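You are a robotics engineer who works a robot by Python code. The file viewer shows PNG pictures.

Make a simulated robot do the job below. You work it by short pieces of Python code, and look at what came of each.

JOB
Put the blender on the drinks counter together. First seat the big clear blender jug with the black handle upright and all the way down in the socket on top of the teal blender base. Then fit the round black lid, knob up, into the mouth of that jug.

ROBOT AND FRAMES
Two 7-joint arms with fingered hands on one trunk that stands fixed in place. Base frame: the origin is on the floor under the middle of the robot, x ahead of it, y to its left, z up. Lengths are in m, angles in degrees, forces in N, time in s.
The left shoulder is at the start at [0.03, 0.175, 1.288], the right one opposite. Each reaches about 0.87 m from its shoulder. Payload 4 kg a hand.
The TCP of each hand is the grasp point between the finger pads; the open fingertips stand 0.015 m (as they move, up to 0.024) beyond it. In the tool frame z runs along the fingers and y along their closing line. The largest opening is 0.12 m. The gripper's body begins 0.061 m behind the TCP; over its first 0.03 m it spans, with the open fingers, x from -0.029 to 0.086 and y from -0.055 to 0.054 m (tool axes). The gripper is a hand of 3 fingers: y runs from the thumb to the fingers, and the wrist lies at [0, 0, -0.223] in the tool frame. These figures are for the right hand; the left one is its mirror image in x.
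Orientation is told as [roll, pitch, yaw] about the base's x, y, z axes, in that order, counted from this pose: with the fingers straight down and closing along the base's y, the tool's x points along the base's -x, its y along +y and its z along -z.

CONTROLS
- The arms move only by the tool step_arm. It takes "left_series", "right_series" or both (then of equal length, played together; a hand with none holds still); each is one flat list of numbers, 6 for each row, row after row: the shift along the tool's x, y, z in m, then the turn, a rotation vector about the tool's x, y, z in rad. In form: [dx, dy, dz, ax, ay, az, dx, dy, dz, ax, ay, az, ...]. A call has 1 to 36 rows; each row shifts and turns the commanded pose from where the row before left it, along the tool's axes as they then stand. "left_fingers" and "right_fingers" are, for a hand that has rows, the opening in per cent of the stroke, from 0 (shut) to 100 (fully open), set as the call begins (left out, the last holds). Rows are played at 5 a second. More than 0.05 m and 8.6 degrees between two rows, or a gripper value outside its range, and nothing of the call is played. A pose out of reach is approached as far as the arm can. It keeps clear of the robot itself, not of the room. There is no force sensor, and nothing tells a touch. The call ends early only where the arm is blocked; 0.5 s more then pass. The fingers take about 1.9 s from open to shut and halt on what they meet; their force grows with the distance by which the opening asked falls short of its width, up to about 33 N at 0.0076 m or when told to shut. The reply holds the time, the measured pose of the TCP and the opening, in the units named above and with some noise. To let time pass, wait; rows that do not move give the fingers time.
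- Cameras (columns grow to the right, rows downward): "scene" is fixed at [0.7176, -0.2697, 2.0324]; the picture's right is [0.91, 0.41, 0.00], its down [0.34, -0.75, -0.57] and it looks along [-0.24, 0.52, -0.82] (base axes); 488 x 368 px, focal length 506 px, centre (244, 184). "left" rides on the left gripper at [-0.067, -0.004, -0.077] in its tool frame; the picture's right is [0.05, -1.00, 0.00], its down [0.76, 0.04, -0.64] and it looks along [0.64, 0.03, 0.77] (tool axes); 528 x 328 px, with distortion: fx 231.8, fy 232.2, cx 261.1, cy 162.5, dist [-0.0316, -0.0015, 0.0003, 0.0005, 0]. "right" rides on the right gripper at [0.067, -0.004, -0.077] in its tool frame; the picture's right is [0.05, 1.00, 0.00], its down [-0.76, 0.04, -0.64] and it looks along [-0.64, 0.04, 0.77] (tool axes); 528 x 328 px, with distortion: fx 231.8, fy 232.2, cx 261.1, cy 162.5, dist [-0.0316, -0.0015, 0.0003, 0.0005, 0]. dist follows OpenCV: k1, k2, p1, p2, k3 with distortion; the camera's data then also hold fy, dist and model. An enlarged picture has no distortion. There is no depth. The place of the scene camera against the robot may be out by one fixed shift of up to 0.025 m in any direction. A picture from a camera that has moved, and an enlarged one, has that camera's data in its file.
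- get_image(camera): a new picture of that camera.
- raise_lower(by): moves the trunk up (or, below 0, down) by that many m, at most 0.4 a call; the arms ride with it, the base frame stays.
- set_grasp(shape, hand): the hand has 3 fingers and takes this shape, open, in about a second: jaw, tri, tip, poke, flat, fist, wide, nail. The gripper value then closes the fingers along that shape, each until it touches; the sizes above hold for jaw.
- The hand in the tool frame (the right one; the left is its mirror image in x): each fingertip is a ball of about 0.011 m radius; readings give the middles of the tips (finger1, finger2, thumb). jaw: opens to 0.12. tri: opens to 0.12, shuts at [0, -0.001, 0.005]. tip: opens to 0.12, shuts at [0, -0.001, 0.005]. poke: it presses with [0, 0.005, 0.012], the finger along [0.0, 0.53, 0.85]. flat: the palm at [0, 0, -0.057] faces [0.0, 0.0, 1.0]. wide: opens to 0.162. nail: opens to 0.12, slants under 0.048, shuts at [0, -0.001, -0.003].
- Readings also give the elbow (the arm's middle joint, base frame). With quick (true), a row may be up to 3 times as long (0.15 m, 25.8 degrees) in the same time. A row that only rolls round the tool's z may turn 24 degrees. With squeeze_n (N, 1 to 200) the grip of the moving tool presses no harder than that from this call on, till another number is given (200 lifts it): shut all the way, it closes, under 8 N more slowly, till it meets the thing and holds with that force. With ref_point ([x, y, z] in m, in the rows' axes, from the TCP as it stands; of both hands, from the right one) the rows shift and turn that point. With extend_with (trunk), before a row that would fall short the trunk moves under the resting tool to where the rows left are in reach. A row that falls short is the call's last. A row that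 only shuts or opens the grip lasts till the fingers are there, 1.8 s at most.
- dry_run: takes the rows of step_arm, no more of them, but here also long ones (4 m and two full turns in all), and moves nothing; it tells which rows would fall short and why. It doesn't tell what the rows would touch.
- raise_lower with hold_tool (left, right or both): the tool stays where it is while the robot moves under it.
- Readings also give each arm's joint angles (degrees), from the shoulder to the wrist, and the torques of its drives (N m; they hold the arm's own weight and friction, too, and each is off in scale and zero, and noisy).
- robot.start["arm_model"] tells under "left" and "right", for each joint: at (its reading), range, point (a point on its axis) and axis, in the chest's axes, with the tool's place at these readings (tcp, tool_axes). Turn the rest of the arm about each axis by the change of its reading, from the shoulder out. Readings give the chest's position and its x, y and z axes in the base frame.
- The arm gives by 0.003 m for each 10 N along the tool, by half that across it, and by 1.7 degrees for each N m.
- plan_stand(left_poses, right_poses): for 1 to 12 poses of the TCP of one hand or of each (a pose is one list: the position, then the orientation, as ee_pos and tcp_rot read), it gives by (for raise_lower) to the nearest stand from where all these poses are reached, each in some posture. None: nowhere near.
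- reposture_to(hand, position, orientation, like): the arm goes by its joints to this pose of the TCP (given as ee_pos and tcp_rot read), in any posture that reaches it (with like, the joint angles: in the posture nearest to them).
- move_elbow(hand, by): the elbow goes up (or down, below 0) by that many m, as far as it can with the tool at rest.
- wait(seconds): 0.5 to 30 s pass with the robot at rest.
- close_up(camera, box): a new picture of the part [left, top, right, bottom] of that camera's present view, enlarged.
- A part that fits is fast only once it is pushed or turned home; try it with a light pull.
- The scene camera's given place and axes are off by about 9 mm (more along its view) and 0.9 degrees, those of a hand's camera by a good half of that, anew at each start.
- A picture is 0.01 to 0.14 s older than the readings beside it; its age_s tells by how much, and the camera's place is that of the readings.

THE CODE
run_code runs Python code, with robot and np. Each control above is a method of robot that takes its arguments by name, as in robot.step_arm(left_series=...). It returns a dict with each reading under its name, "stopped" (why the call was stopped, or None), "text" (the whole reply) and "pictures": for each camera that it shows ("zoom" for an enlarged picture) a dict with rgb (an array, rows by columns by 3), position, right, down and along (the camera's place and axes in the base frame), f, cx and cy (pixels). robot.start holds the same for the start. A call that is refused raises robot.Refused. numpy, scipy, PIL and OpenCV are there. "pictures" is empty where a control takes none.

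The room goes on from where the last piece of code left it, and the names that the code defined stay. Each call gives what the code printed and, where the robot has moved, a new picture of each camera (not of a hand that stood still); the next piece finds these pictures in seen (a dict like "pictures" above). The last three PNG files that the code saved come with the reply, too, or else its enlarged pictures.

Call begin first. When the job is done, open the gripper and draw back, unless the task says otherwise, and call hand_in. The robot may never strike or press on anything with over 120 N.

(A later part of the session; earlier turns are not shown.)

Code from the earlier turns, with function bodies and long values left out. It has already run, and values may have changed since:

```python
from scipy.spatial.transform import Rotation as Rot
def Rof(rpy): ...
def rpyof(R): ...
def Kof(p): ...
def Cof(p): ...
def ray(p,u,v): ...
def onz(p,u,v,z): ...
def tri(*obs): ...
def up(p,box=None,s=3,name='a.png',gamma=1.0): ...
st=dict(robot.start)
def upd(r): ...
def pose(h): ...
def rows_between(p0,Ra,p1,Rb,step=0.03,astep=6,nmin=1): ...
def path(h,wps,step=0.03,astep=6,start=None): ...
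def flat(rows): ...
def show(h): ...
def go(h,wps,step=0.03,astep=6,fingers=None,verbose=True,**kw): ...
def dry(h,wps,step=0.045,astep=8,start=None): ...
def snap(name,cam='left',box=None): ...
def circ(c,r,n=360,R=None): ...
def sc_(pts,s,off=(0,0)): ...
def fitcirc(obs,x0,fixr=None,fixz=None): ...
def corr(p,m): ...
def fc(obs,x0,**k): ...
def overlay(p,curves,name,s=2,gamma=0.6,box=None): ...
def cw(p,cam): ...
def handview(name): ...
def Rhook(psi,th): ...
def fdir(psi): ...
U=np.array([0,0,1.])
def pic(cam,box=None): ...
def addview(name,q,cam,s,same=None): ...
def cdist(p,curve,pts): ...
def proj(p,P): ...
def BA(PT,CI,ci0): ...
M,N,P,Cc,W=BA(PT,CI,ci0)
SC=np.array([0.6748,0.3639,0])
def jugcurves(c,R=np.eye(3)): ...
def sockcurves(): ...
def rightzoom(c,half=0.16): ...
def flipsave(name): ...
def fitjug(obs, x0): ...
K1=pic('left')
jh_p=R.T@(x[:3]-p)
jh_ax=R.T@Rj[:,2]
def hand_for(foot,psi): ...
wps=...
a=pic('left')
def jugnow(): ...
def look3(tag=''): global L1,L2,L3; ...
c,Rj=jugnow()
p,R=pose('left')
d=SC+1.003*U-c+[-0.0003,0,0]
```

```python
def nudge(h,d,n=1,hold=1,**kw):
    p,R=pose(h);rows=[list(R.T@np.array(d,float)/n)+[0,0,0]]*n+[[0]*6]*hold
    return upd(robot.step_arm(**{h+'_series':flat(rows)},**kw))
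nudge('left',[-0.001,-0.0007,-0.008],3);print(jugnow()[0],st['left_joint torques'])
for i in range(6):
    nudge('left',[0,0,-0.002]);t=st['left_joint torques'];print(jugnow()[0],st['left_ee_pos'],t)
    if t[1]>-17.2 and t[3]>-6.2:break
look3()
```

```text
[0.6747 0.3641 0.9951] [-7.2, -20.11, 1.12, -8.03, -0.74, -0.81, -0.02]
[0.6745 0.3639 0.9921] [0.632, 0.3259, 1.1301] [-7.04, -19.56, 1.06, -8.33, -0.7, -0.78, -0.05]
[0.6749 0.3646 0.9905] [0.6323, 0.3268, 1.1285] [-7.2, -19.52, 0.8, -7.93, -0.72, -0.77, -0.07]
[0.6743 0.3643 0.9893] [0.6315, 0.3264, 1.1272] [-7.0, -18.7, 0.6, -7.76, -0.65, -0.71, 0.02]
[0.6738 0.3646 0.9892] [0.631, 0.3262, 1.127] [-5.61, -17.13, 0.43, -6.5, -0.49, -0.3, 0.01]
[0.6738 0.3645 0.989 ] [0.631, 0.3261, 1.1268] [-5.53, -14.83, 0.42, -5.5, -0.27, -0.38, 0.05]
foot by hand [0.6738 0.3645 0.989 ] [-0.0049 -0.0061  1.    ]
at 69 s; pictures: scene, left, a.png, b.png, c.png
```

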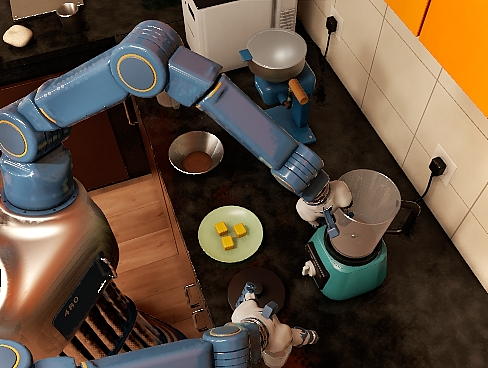

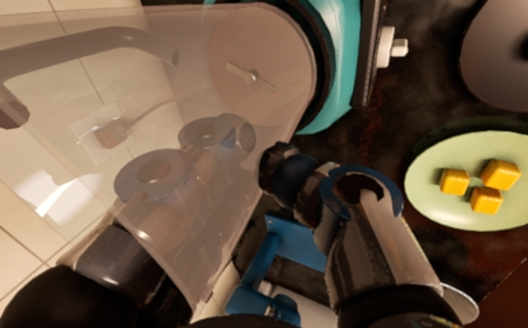

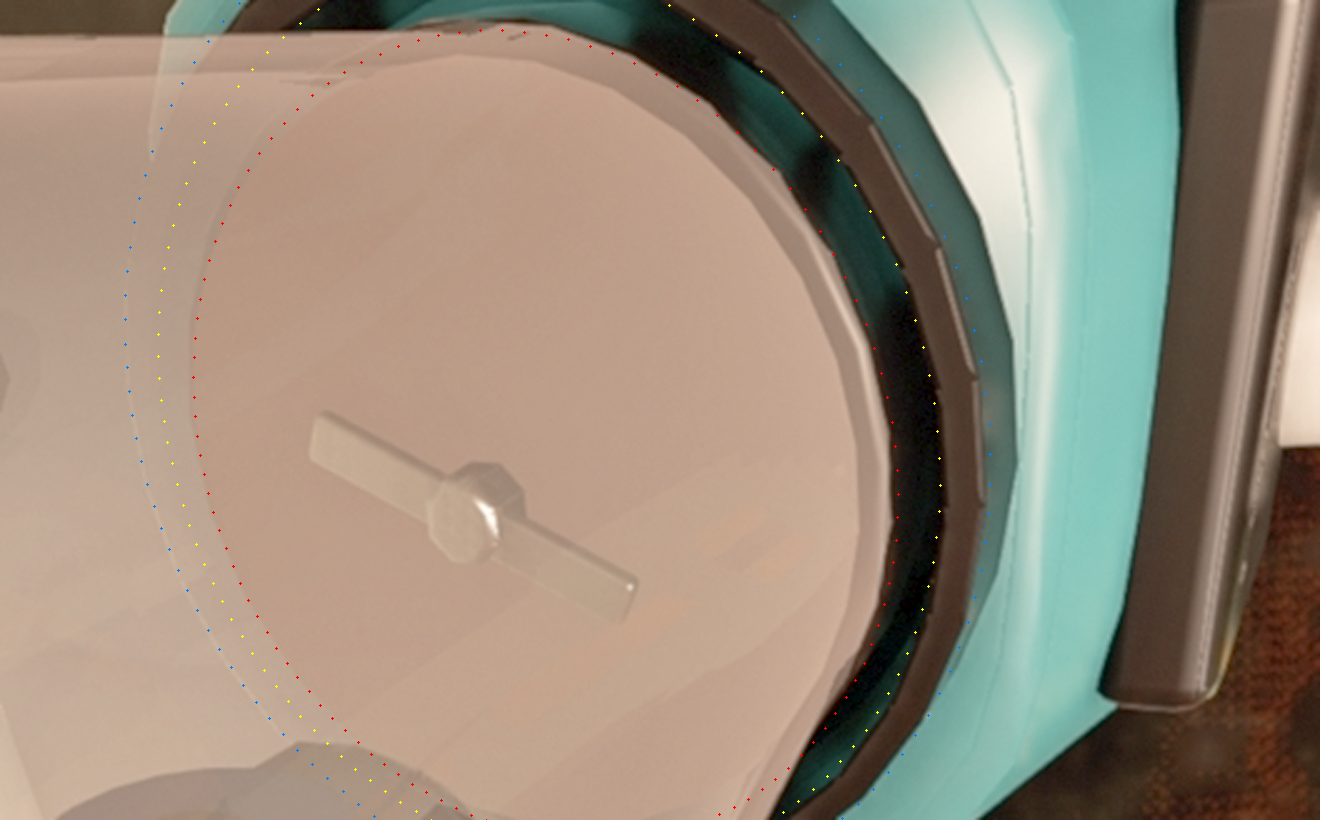

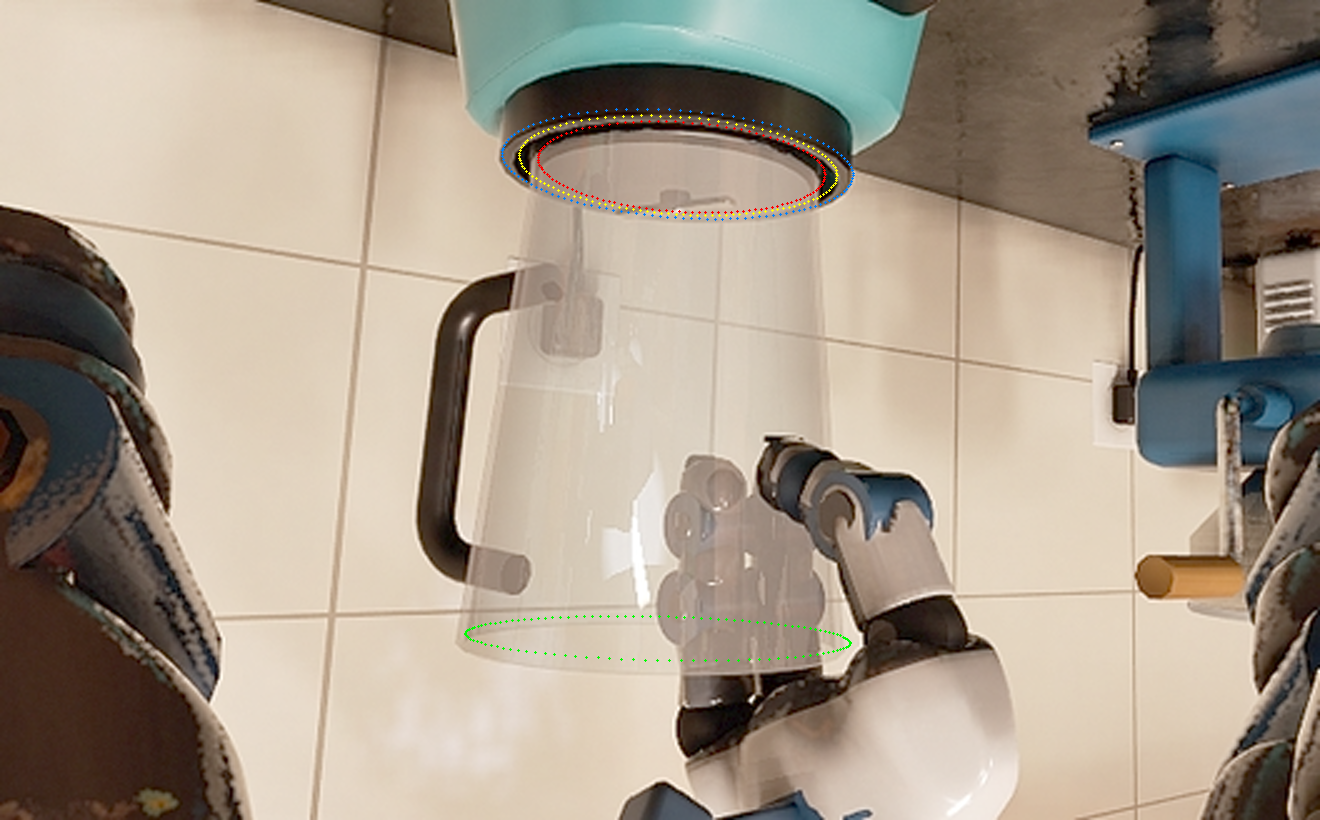

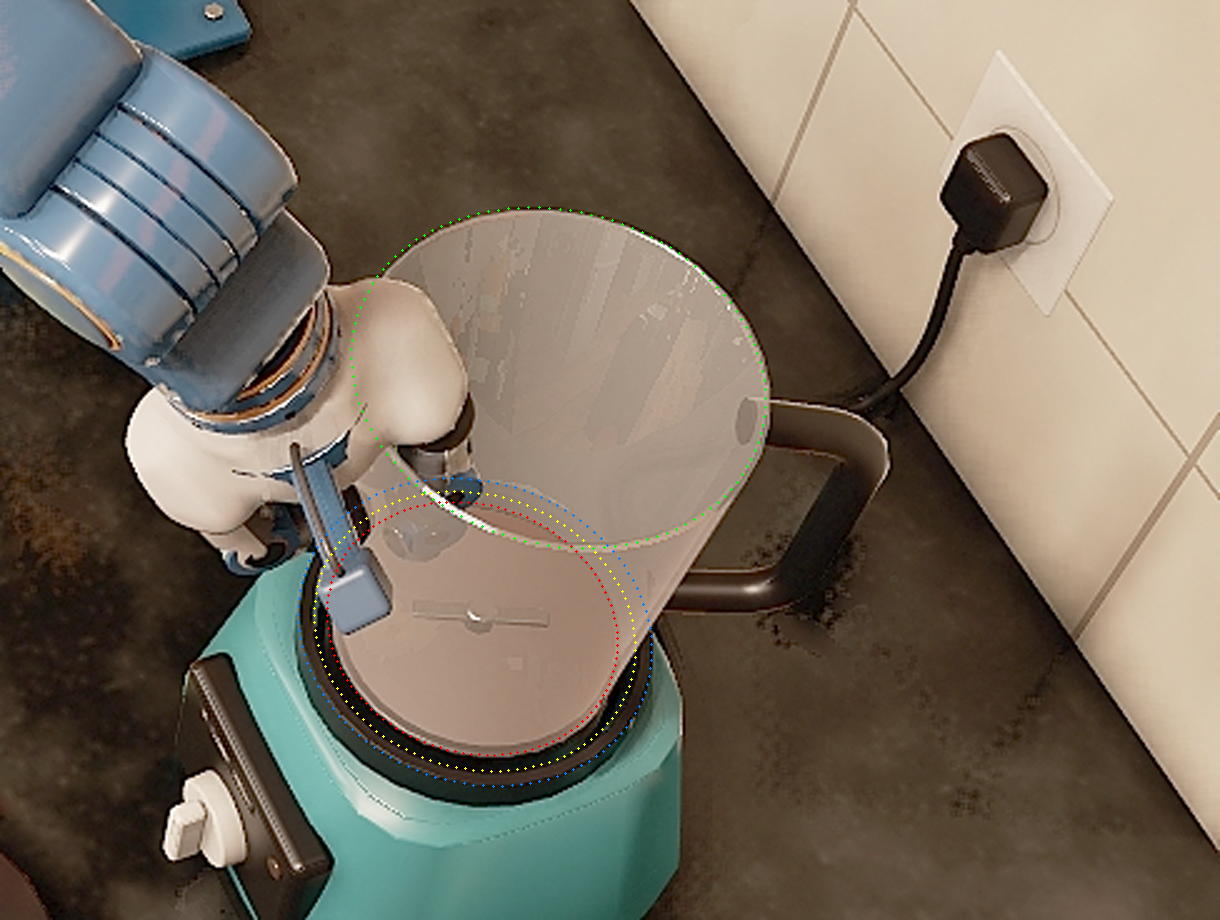

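```python
upd(robot.step_arm(left_series=[0]*6,left_fingers=12));show('left')
upd(robot.step_arm(left_series=[0]*6,left_fingers=42));show('left')
p,R=pose('left');f=fdir(40)
go('left',[(p+0.02*U-0.002*f,R),(p+0.10*U-0.004*f,R)],step=0.01)
cs=jugcurves(SC+0.989*U)+sockcurves()
L1=pic('left');overlay(L1,cs,'a.png',s=2.5,gamma=0.6)
L2=rightzoom(SC+1.10*U,0.15);overlay(L2,cs,'b.png',s=2.5)
L3=pic('scene',[305,135,445,285]);overlay(L3,cs,'c.png',s=2.5)
```

```text
t 70.3 stopped None left [0.6316, 0.3261, 1.1243] [26.4, -1.3, -49.9] open 0.0139 
  q [0.2, 44.4, -12.3, 81.7, -43.0, 34.1, 61.5] tau [-6.02, -16.92, 0.69, -5.79, -0.24, -0.31, -0.06] elbow [0.2881, 0.2579, 1.4825] chest [0.0012, 0.0002, 1.2853] 
  tips [[-0.0155, 0.017, 0.0034], [0.0164, 0.0163, 0.0046], [-0.0005, -0.0175, 0.0034]]
t 71.3 stopped None left [0.6317, 0.3261, 1.1243] [26.4, -1.3, -49.9] open 0.0508 
  q [0.2, 44.4, -12.3, 81.7, -43.0, 34.2, 61.5] tau [-6.18, -16.62, 1.02, -6.23, -0.3, -0.32, 0.0] elbow [0.2881, 0.2579, 1.4825] chest [0.0012, 0.0002, 1.2853] 
  tips [[-0.0153, 0.0352, 0.0046], [0.0163, 0.0355, 0.0051], [-0.0003, -0.0368, 0.0032]]
t 74.3 stopped None left [0.6282, 0.3226, 1.225] [26.4, -1.3, -49.9] open 0.0511 
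  q [-2.0, 36.1, -9.2, 77.6, -38.5, 46.6, 54.3] tau [-5.49, -15.62, 1.07, -6.69, -0.42, -0.32, -0.01] elbow [0.2526, 0.2586, 1.5185] chest [0.0001, 0.0006, 1.2858] 
  tips [[-0.0152, 0.0358, 0.0035], [0.0163, 0.0355, 0.0051], [-0.0003, -0.0368, 0.0032]]
at 74 s; pictures: scene, left, a.png, b.png, c.png
```

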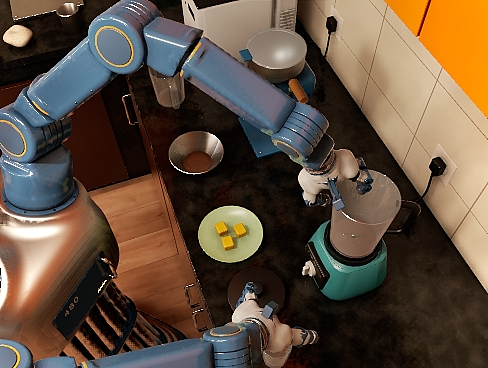

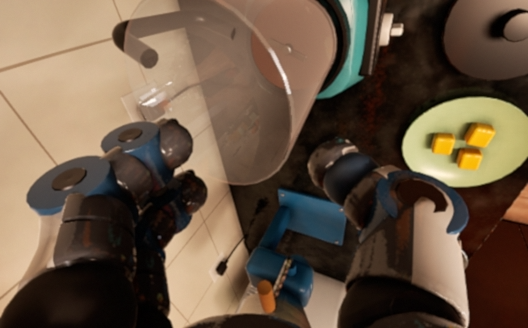

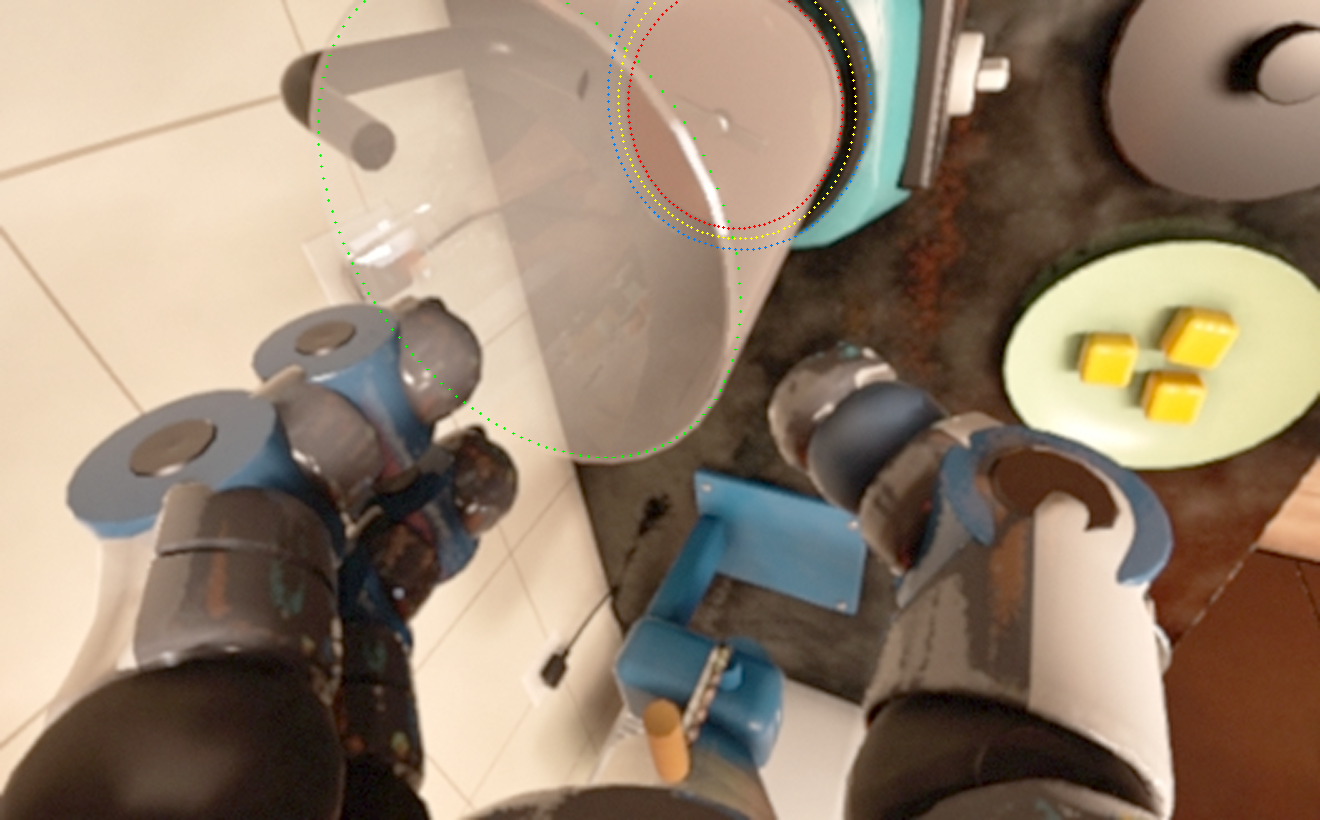

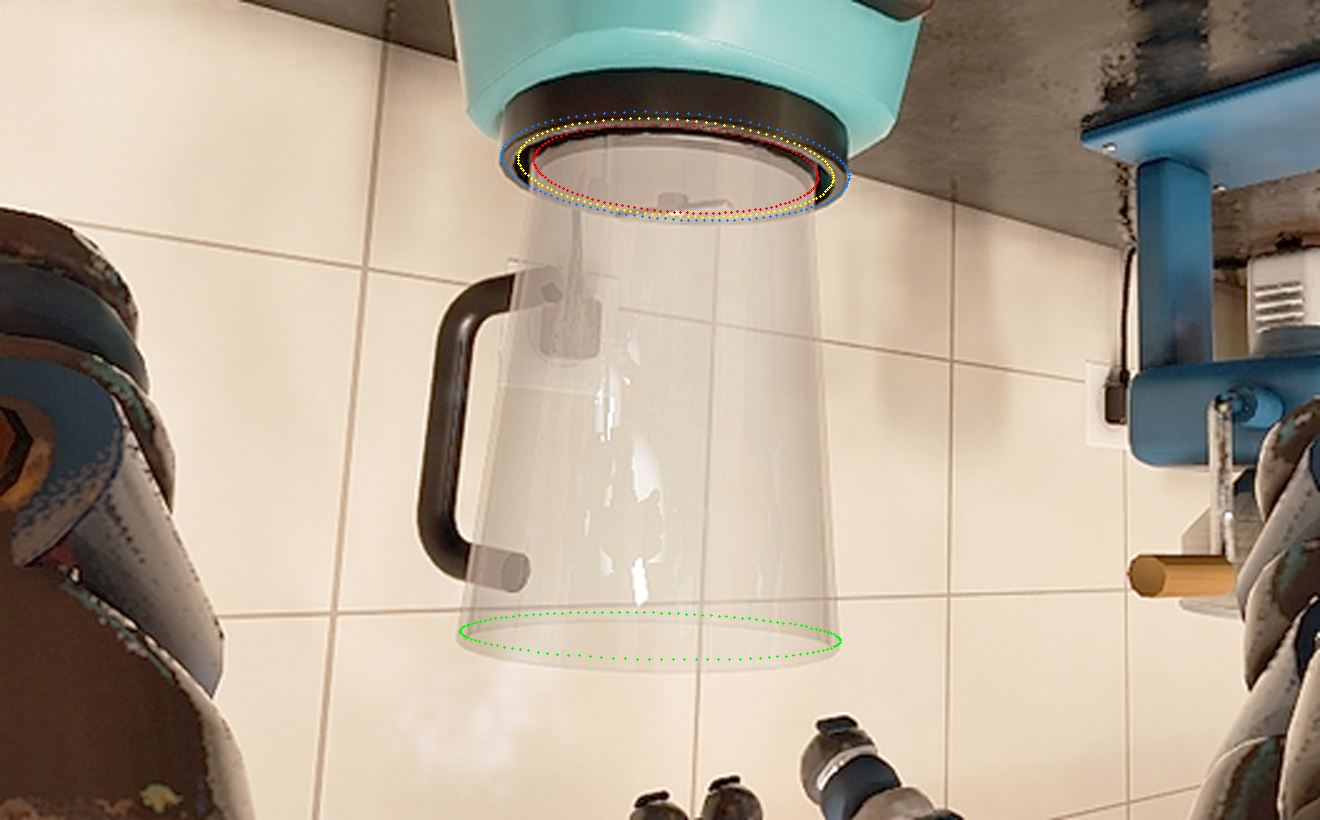

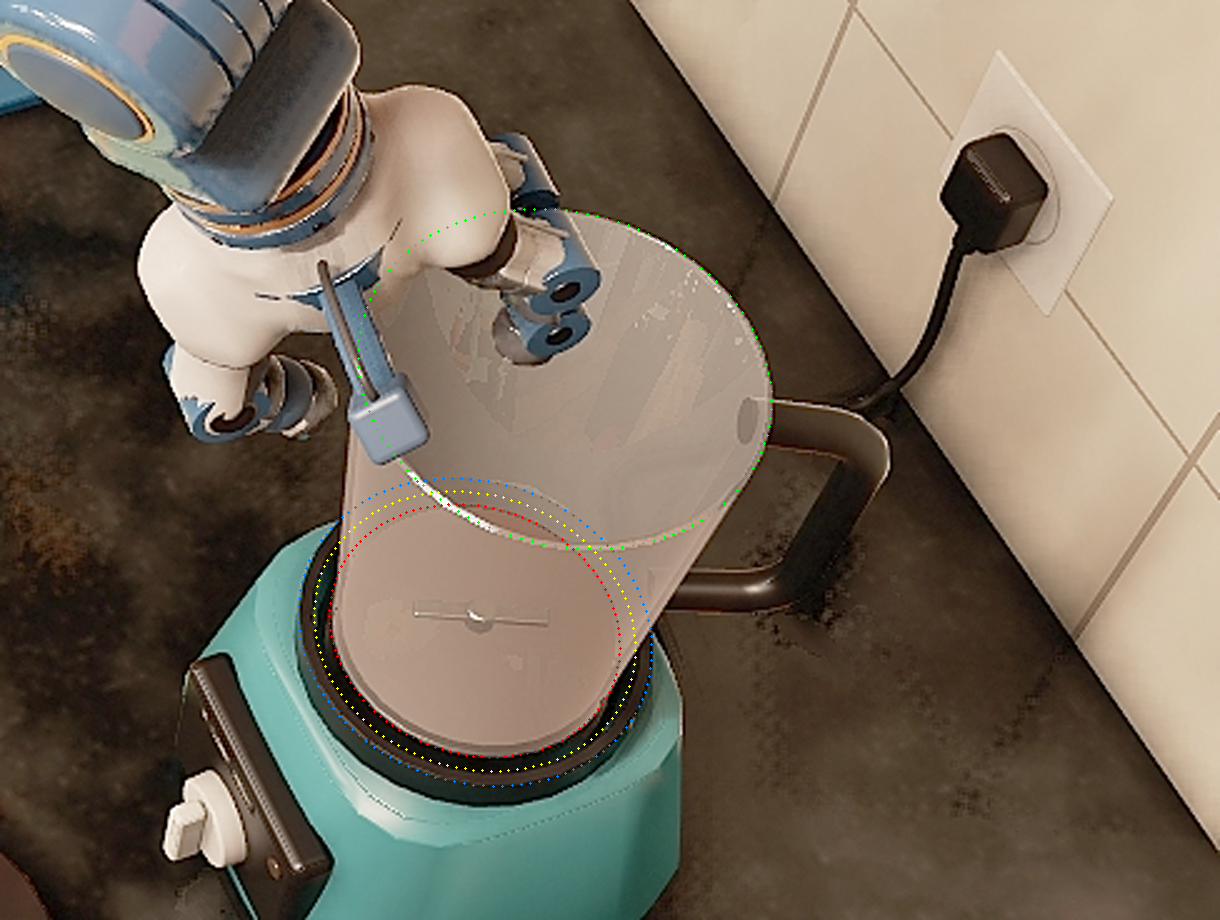

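```python
p,R=pose('left')
go('left',[(p+[-0.07,-0.02,0.03],R)],step=0.02)
wr=[([0.60,0.02,1.20],[0,-72,62])]
r=dry('right',wr)
if 'every row' in r['text']: go('right',wr)
Q1=pic('right');up(Q1,s=2.5,name='a.png',gamma=0.8)
```

```text
t 75.6 stopped None left [0.5579, 0.3034, 1.2536] [26.5, -1.2, -49.9] open 0.0511 
  q [-8.3, 22.8, -12.0, 95.7, -43.1, 45.0, 61.5] tau [-4.36, -12.44, 1.73, -6.78, -0.32, -0.28, -0.07] elbow [0.1929, 0.2609, 1.5651] chest [-0.0, 0.0006, 1.2858] 
  tips [[-0.0152, 0.0358, 0.0035], [0.0163, 0.0355, 0.0051], [-0.0003, -0.0368, 0.0032]]
5 every row is in reach
right fingertips at the last pose, as now bent (base frame): [[0.538, 0.053, 1.183], [0.543, 0.061, 1.212], [0.665, -0.011, 1.199]]
t 78.0 stopped None right [0.6007, 0.0185, 1.1988] [-1.1, -72.0, 63.0] open 0.12 
  q [41.0, 67.9, 63.5, 99.0, -26.2, 10.7, -150.1] tau [-4.2, -16.74, 12.18, 0.63, 0.29, -0.37, 0.01] elbow [0.2896, -0.3843, 1.331] chest [-0.0006, 0.0007, 1.2891] 
  tips [[0.0155, 0.0693, 0.0057], [-0.0146, 0.0697, 0.0047], [-0.0004, -0.0724, 0.0034]]
at 78 s; pictures: scene, right, left, a.png
```

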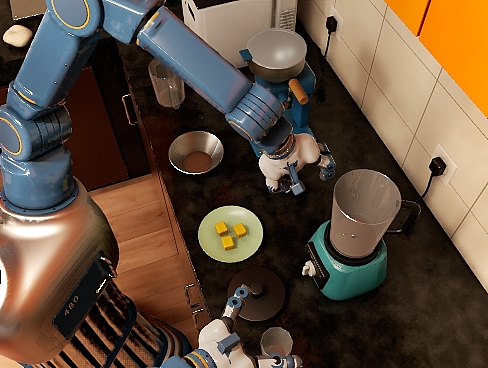

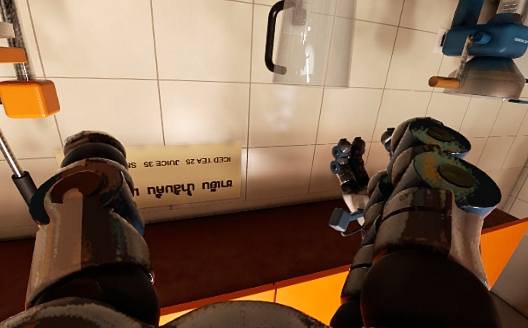

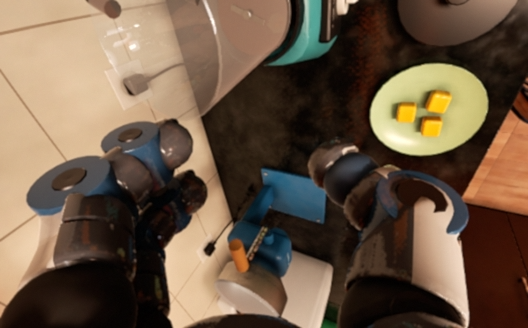

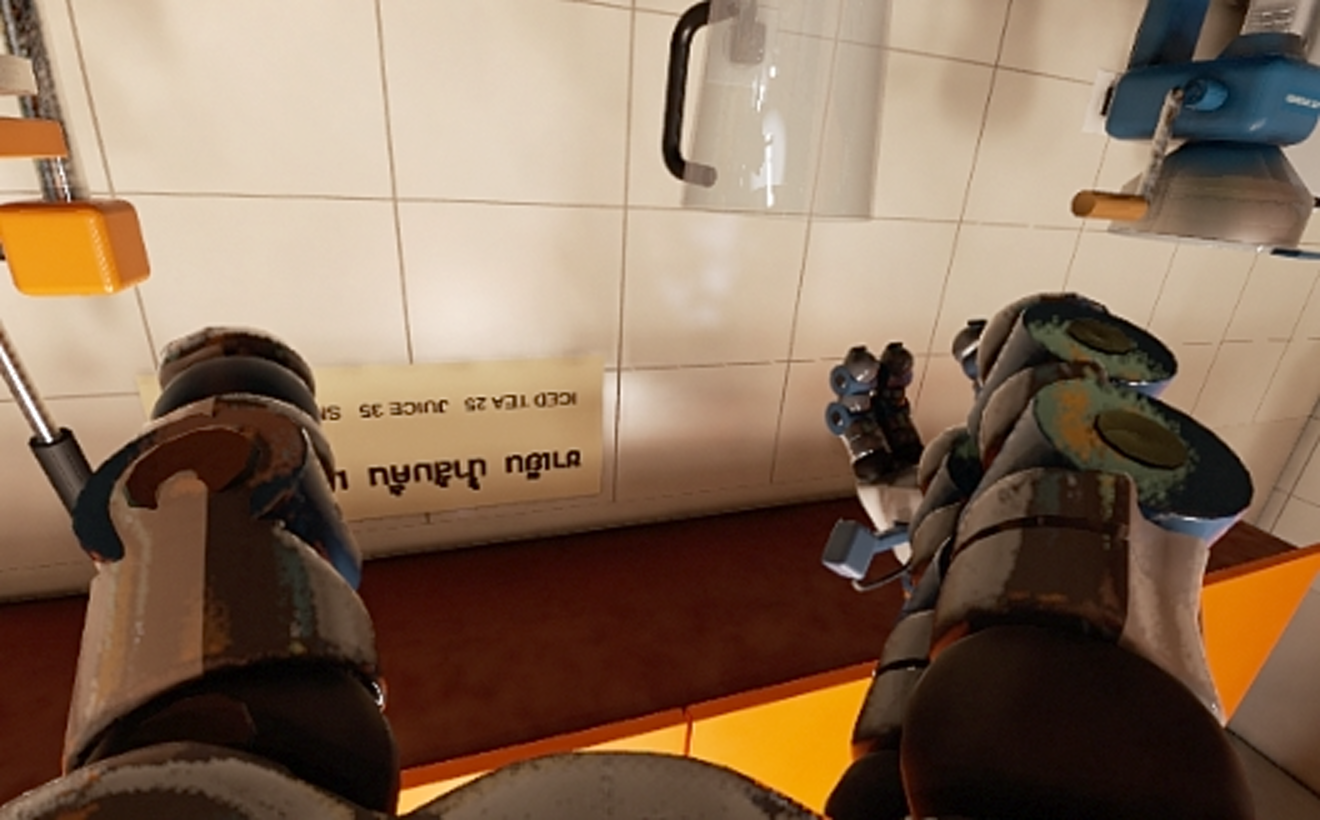

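```python
nrm=np.array([0.7071,0.7071,0])
o,w=ray(Q1,600/2.5,531/2.5);Pw=o+w*(1.033-o@nrm)/(w@nrm);print('cab bottom at wall',Pw)
Pf=onz(Q1,690/2.5,724/2.5,Pw[2]);print('front',Pf,Pf@nrm)
print(tri((Q1,690/2.5,726/2.5),(W['s0'],1047/2.5,90/2.5)))
for pit in (-12,-18,-24):
    print(pit,robot.plan_stand(left_poses=[[0.509,0.197,0.90,0,pit,15],[0.675,0.364,1.24,0,pit,18],[0.675,0.364,1.20,0,pit,18]])['text'])
```

```text
cab bottom at wall [0.9192 0.5417 1.649 ]
front [0.6769 0.3163 1.649 ] 0.702292612771835
(array([0.6705, 0.2943, 1.6231]), [0.0011, 0.0011])
-12 by: None
-18 by: 0.1
-24 by: 0.1
at 78 s; pictures: scene
```

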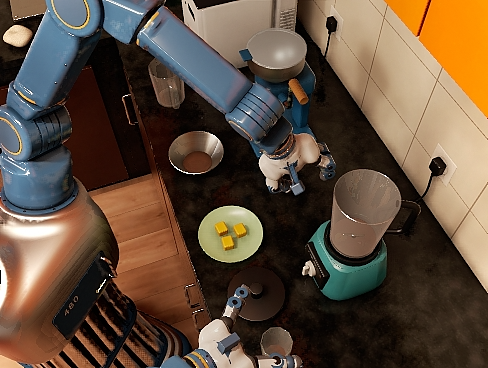

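```python
wr=[([0.48,-0.03,1.15],[0,-45,72]),([0.47,-0.03,0.98],[0,-45,76])]
r=dry('right',wr)
if 'every row' in r['text']: go('right',wr)
LC=np.array([0.509,0.1965,0]);Rl=Rof([0,-17,15])
wl=[([0.50,0.24,1.20],Rl),(LC+1.02*U,Rl)]
r=dry('left',wl)
if 'every row' in r['text']: go('left',wl,step=0.025,fingers=55)
```

```text
8 every row is in reach
right fingertips at the last pose, as now bent (base frame): [[0.399, -0.018, 0.967], [0.404, 0.002, 0.988], [0.539, -0.044, 0.978]]
t 80.8 stopped None right [0.4682, -0.0284, 0.9799] [0.4, -45.1, 75.6] open 0.12 
  q [38.5, 66.0, 37.1, 109.9, -41.1, 11.4, -148.8] tau [-4.29, -16.03, 8.91, 1.67, 0.35, -0.38, 0.05] elbow [0.291, -0.3798, 1.332] chest [-0.0007, 0.0008, 1.2891] 
  tips [[0.0155, 0.0693, 0.0057], [-0.0146, 0.0697, 0.0047], [-0.0004, -0.0724, 0.0034]]
14 every row is in reach
left fingertips at the last pose, as now bent (base frame): [[0.516, 0.235, 1.021], [0.487, 0.227, 1.011], [0.521, 0.161, 1.017]]
t 85.1 stopped None left [0.5085, 0.1963, 1.0207] [0.0, -17.0, 15.1] open 0.0653 
  q [-18.3, 47.5, -27.1, 111.6, -31.8, 8.7, 135.2] tau [-5.43, -13.59, -0.97, -4.58, 0.01, -0.32, 0.03] elbow [0.2915, 0.1831, 1.5] chest [-0.0009, -0.0, 1.2877] 
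  tips [[-0.0152, 0.0432, 0.0038], [0.016, 0.0427, 0.0042], [0.0004, -0.0445, 0.003]]
at 85 s; pictures: scene, right, left
```

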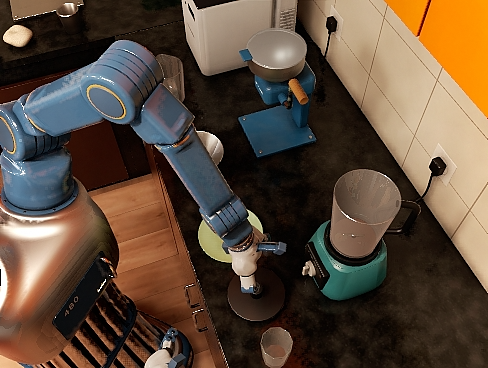

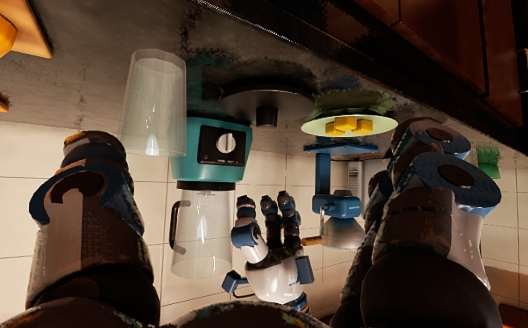

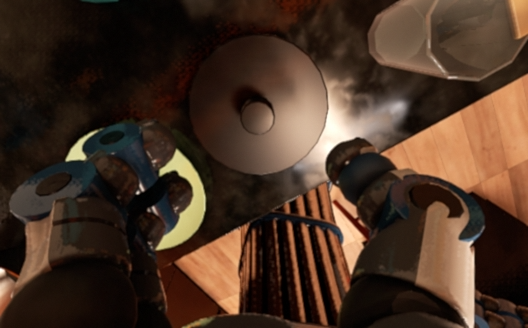

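```python
Y1=pic('left',[170,25,350,185]);Y2=pic('right',[208,70,328,140])
cs=[circ(LC+0.882*U,0.07,120),circ(LC+0.909*U,0.0153,40),circ(LC+0.86*U,0.06,120)]
overlay(Y1,cs,'a.png',s=2.5,gamma=0.6);overlay(Y2,cs,'b.png',s=2.5,gamma=0.45)
```

```text
at 85 s; pictures: a.png, b.png
```

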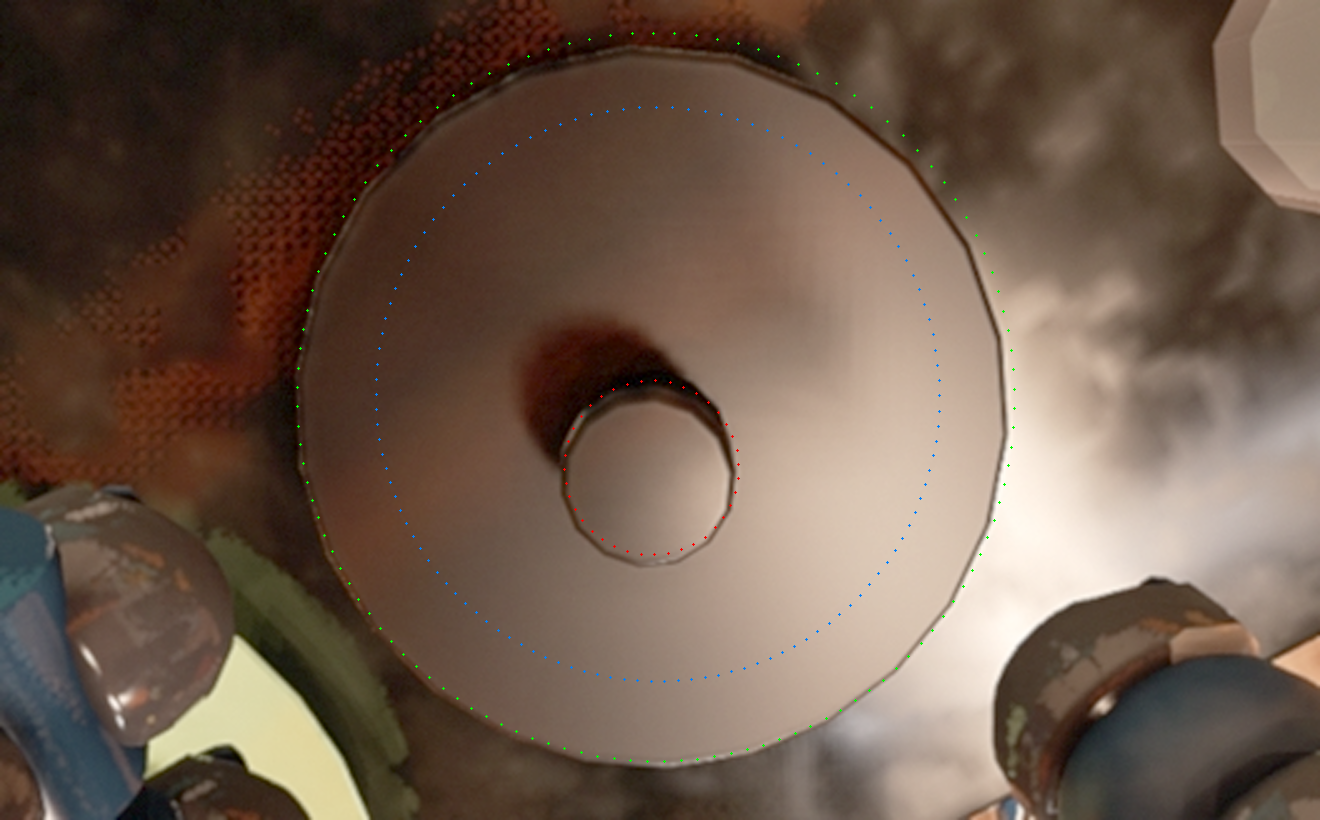

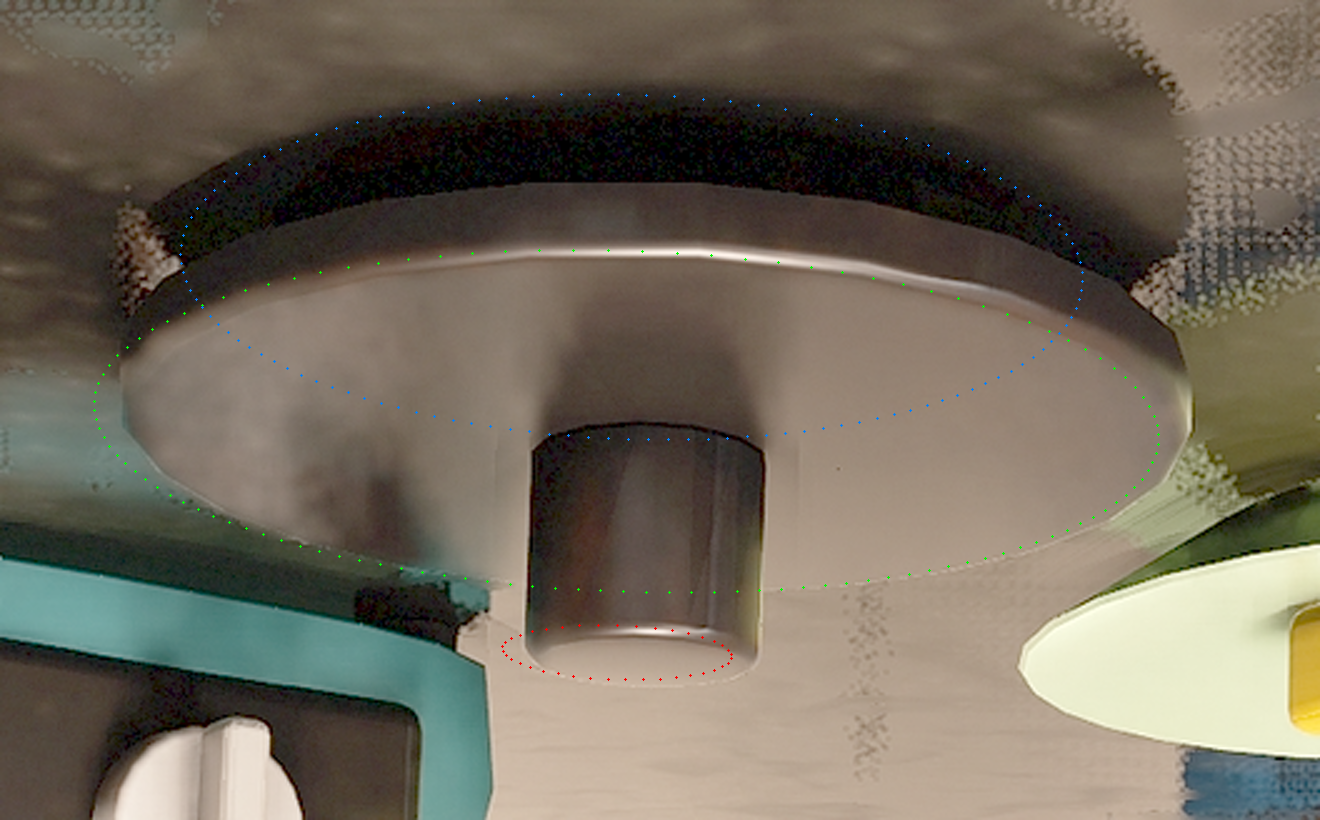

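```python
LC=np.array([0.5067,0.1967,0]);fl=fdir(15)
GL=LC-0.001*fl-0.002*Rl[:,1]+0.904*U
go('left',[(GL+0.04*U,Rl)],step=0.015)
def lidcurves(c,R=np.eye(3)):
    c=np.array(c,float)  # c: middle of the disc's top
    return [circ(c,0.07,120,R),circ(c+0.028*R[:,2],0.0153,40,R)]
Y1=pic('left');Y2=pic('right',[190,70,350,190])
overlay(Y1,lidcurves(LC+.882*U),'a.png',s=2,gamma=0.6);overlay(Y2,lidcurves(LC+.882*U),'b.png',s=2,gamma=0.5);flipsave('b.png')
```

```text
t 86.7 stopped None left [0.5077, 0.195, 0.9441] [0.0, -17.0, 15.1] open 0.0653 
  q [-17.0, 60.3, -29.5, 108.1, -28.7, -0.8, 135.8] tau [-5.95, -15.46, -1.57, -3.08, 0.01, -0.36, -0.04] elbow [0.3263, 0.1549, 1.4411] chest [-0.0009, 0.0002, 1.2877] 
  tips [[-0.0152, 0.0432, 0.0038], [0.016, 0.0427, 0.0042], [0.0004, -0.0445, 0.003]]
at 87 s; pictures: scene, left, a.png, b.png
```

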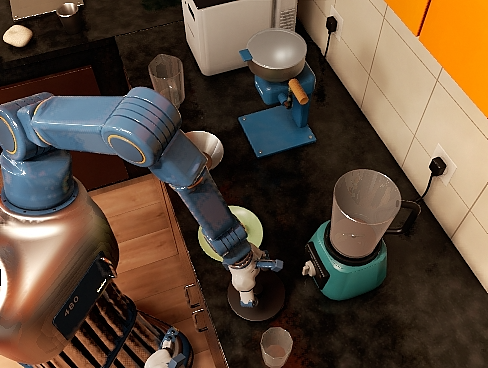

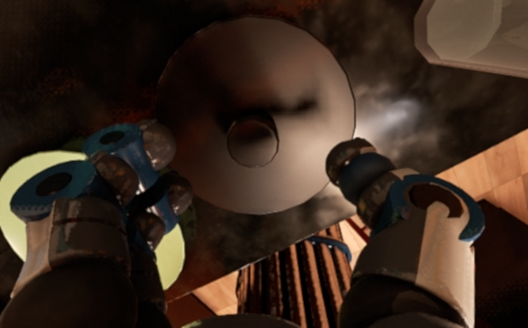

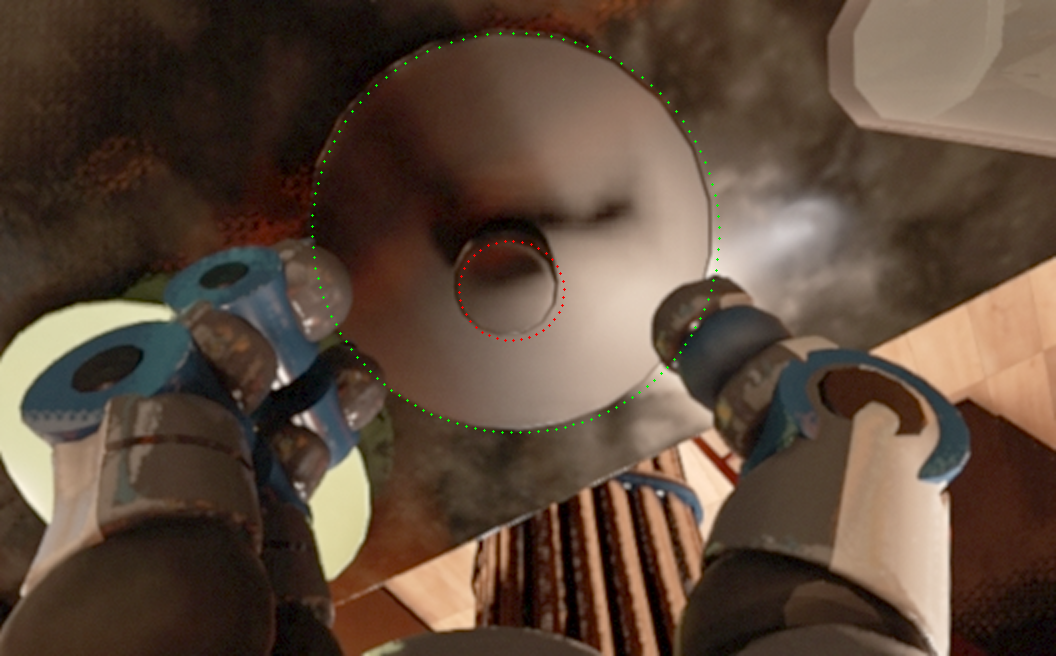

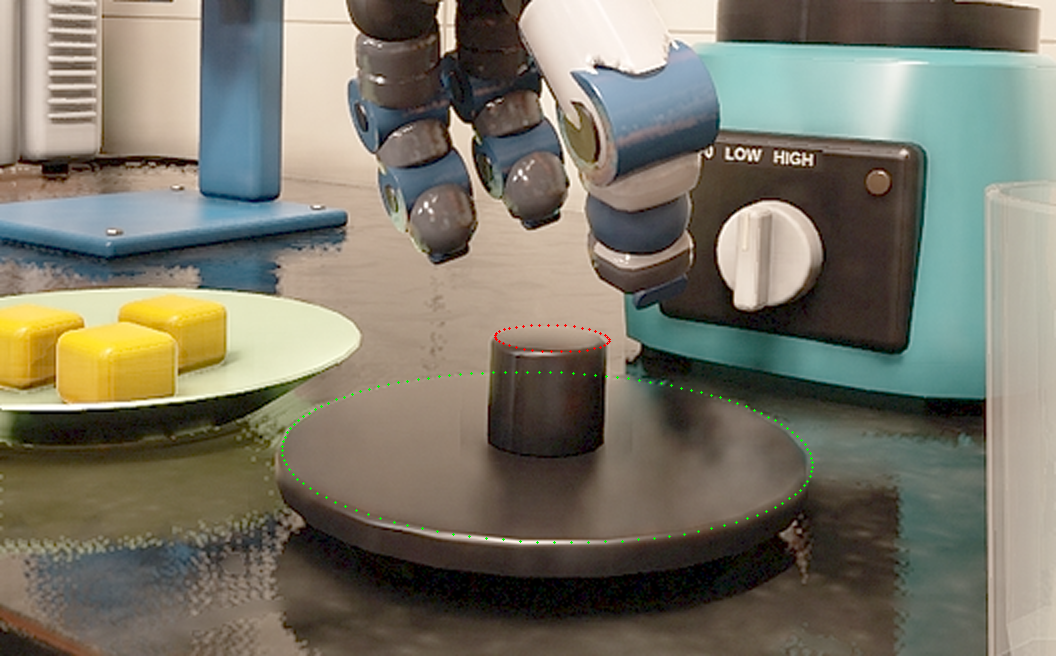

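```python
GL=GL+0.0015*Rl[:,1]
go('left',[(GL,Rl)],step=0.008)
Y2=pic('right',[200,70,340,170]);overlay(Y2,lidcurves(LC+.882*U),'a.png',s=2,gamma=0.5);flipsave('a.png')
upd(robot.step_arm(left_series=[0]*6,left_fingers=33));show('left')
Y1=pic('left');overlay(Y1,lidcurves(LC+.882*U),'b.png',s=2,gamma=0.6)
Y2=pic('right',[200,70,340,170]);overlay(Y2,lidcurves(LC+.882*U),'c.png',s=2,gamma=0.5);flipsave('c.png')
```

```text
t 88.4 stopped None left [0.5064, 0.1942, 0.903] [0.0, -17.0, 15.1] open 0.0653 
  q [-15.7, 66.9, -30.2, 105.3, -26.6, -4.7, 135.6] tau [-6.23, -15.31, -2.23, -2.92, 0.1, -0.38, -0.02] elbow [0.3376, 0.1452, 1.4088] chest [-0.0011, 0.0001, 1.2877] 
  tips [[-0.0152, 0.0432, 0.0038], [0.016, 0.0427, 0.0042], [0.0004, -0.0445, 0.003]]
t 89.9 stopped None left [0.5064, 0.1942, 0.9032] [0.0, -17.0, 15.1] open 0.0397 
  q [-15.8, 66.9, -30.2, 105.3, -26.6, -4.8, 135.6] tau [-5.4, -15.55, -1.67, -2.78, -0.02, -0.27, 0.0] elbow [0.3431, 0.1452, 1.4078] chest [-0.0011, 0.0002, 1.2877] 
  tips [[-0.0144, 0.0286, 0.0035], [0.0158, 0.0295, 0.0038], [0.0001, -0.0302, 0.0029]]
at 90 s; pictures: scene, left, a.png, b.png, c.png
```

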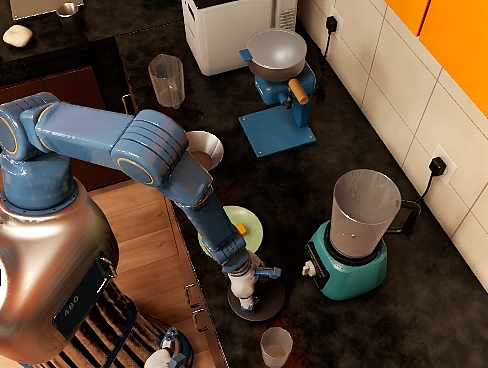

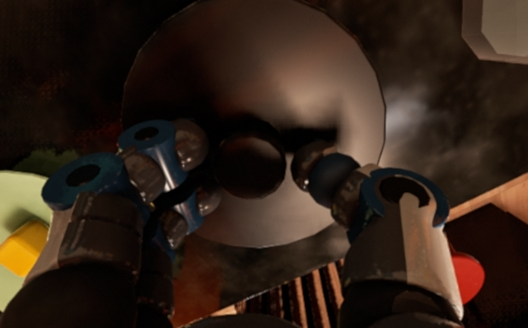

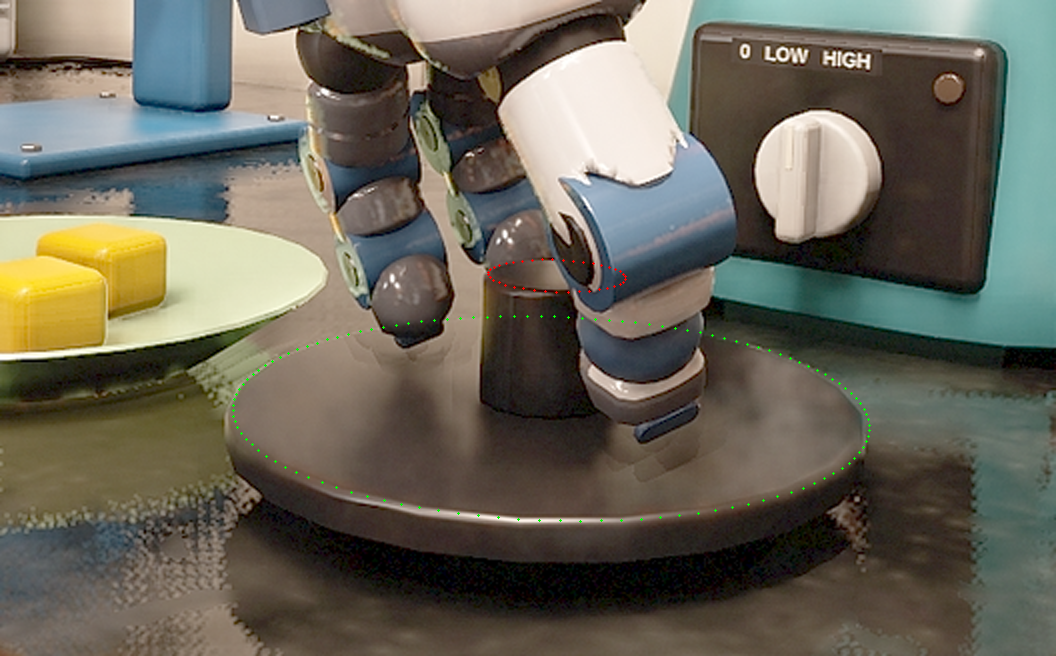

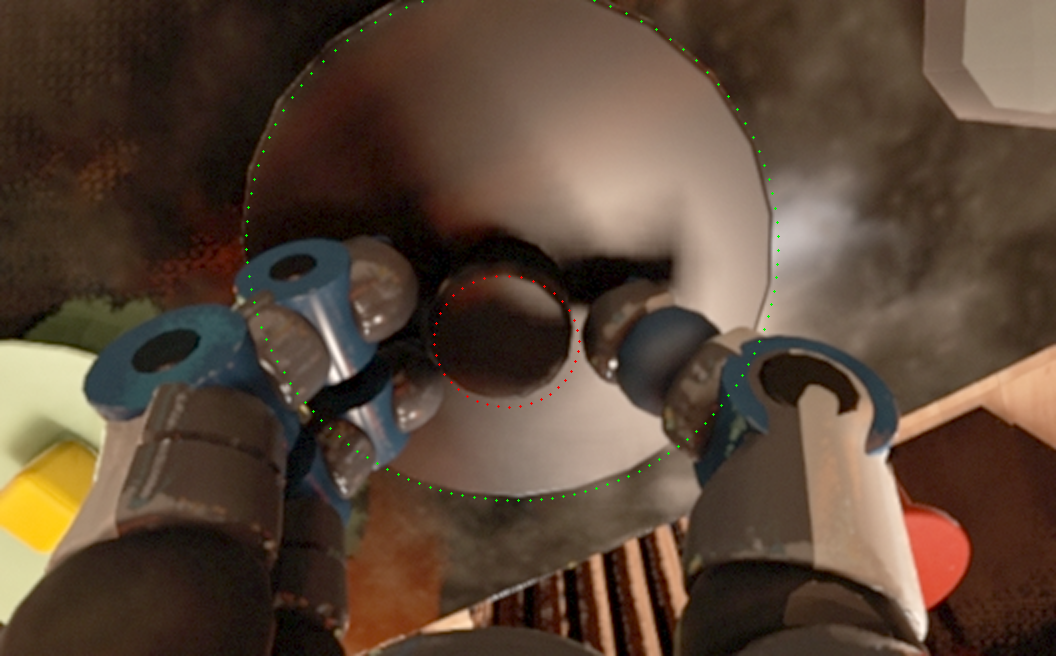

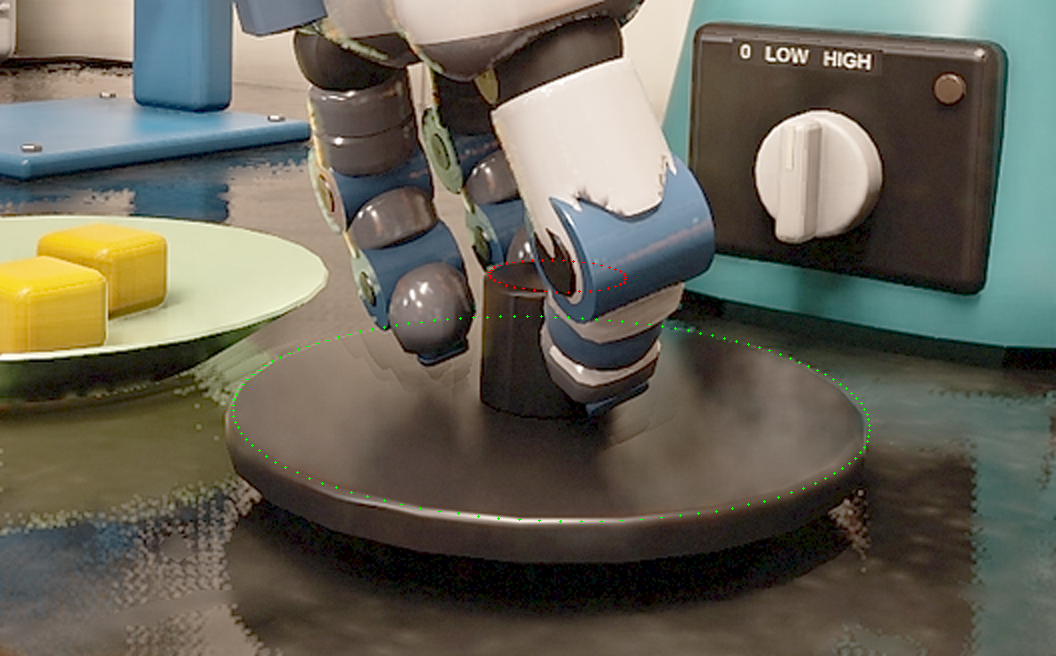

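```python
nudge('left',0.001*fl+[0,0,-0.0005])
upd(robot.step_arm(left_series=[0]*6,left_fingers=0,squeeze_n=22));upd(robot.wait(seconds=0.5));show('left')
Y2=pic('right',[200,70,340,170]);overlay(Y2,lidcurves(LC+.882*U),'a.png',s=2,gamma=0.5);flipsave('a.png')
p0l,R0l=pose('left')
nudge('left',[0,0,0.04],6);show('left')
p,R=pose('left')
Y1=pic('left');overlay(Y1,lidcurves(LC+.882*U+p-p0l),'b.png',s=2.5,gamma=0.6)
Y2=pic('right',[200,90,340,190]);overlay(Y2,lidcurves(LC+.882*U+p-p0l),'c.png',s=2.5,gamma=0.5)
```

```text
t 92.2 stopped None left [0.5068, 0.1973, 0.9037] [0.0, -17.0, 15.1] open 0.022 
  q [-15.5, 67.0, -30.0, 104.9, -26.6, -4.5, 135.5] tau [-5.79, -16.05, -1.73, -2.75, 0.03, -0.21, -0.01] elbow [0.3429, 0.1459, 1.4057] chest [-0.0012, 0.0001, 1.2877] 
  tips [[-0.0168, 0.0228, 0.005], [0.0159, 0.0208, 0.004], [0.0002, -0.0217, 0.0035]]
t 94.0 stopped None left [0.5065, 0.197, 0.9432] [0.0, -17.0, 15.1] open 0.022 
  q [-17.0, 60.2, -29.7, 108.5, -26.7, -1.2, 133.7] tau [-5.4, -14.98, -1.47, -3.58, -0.02, -0.31, -0.07] elbow [0.3242, 0.1579, 1.4421] chest [-0.001, 0.0003, 1.2876] 
  tips [[-0.0168, 0.0228, 0.005], [0.0164, 0.0201, 0.0036], [-0.0002, -0.0209, 0.0019]]
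at 94 s; pictures: scene, left, a.png, b.png, c.png
```

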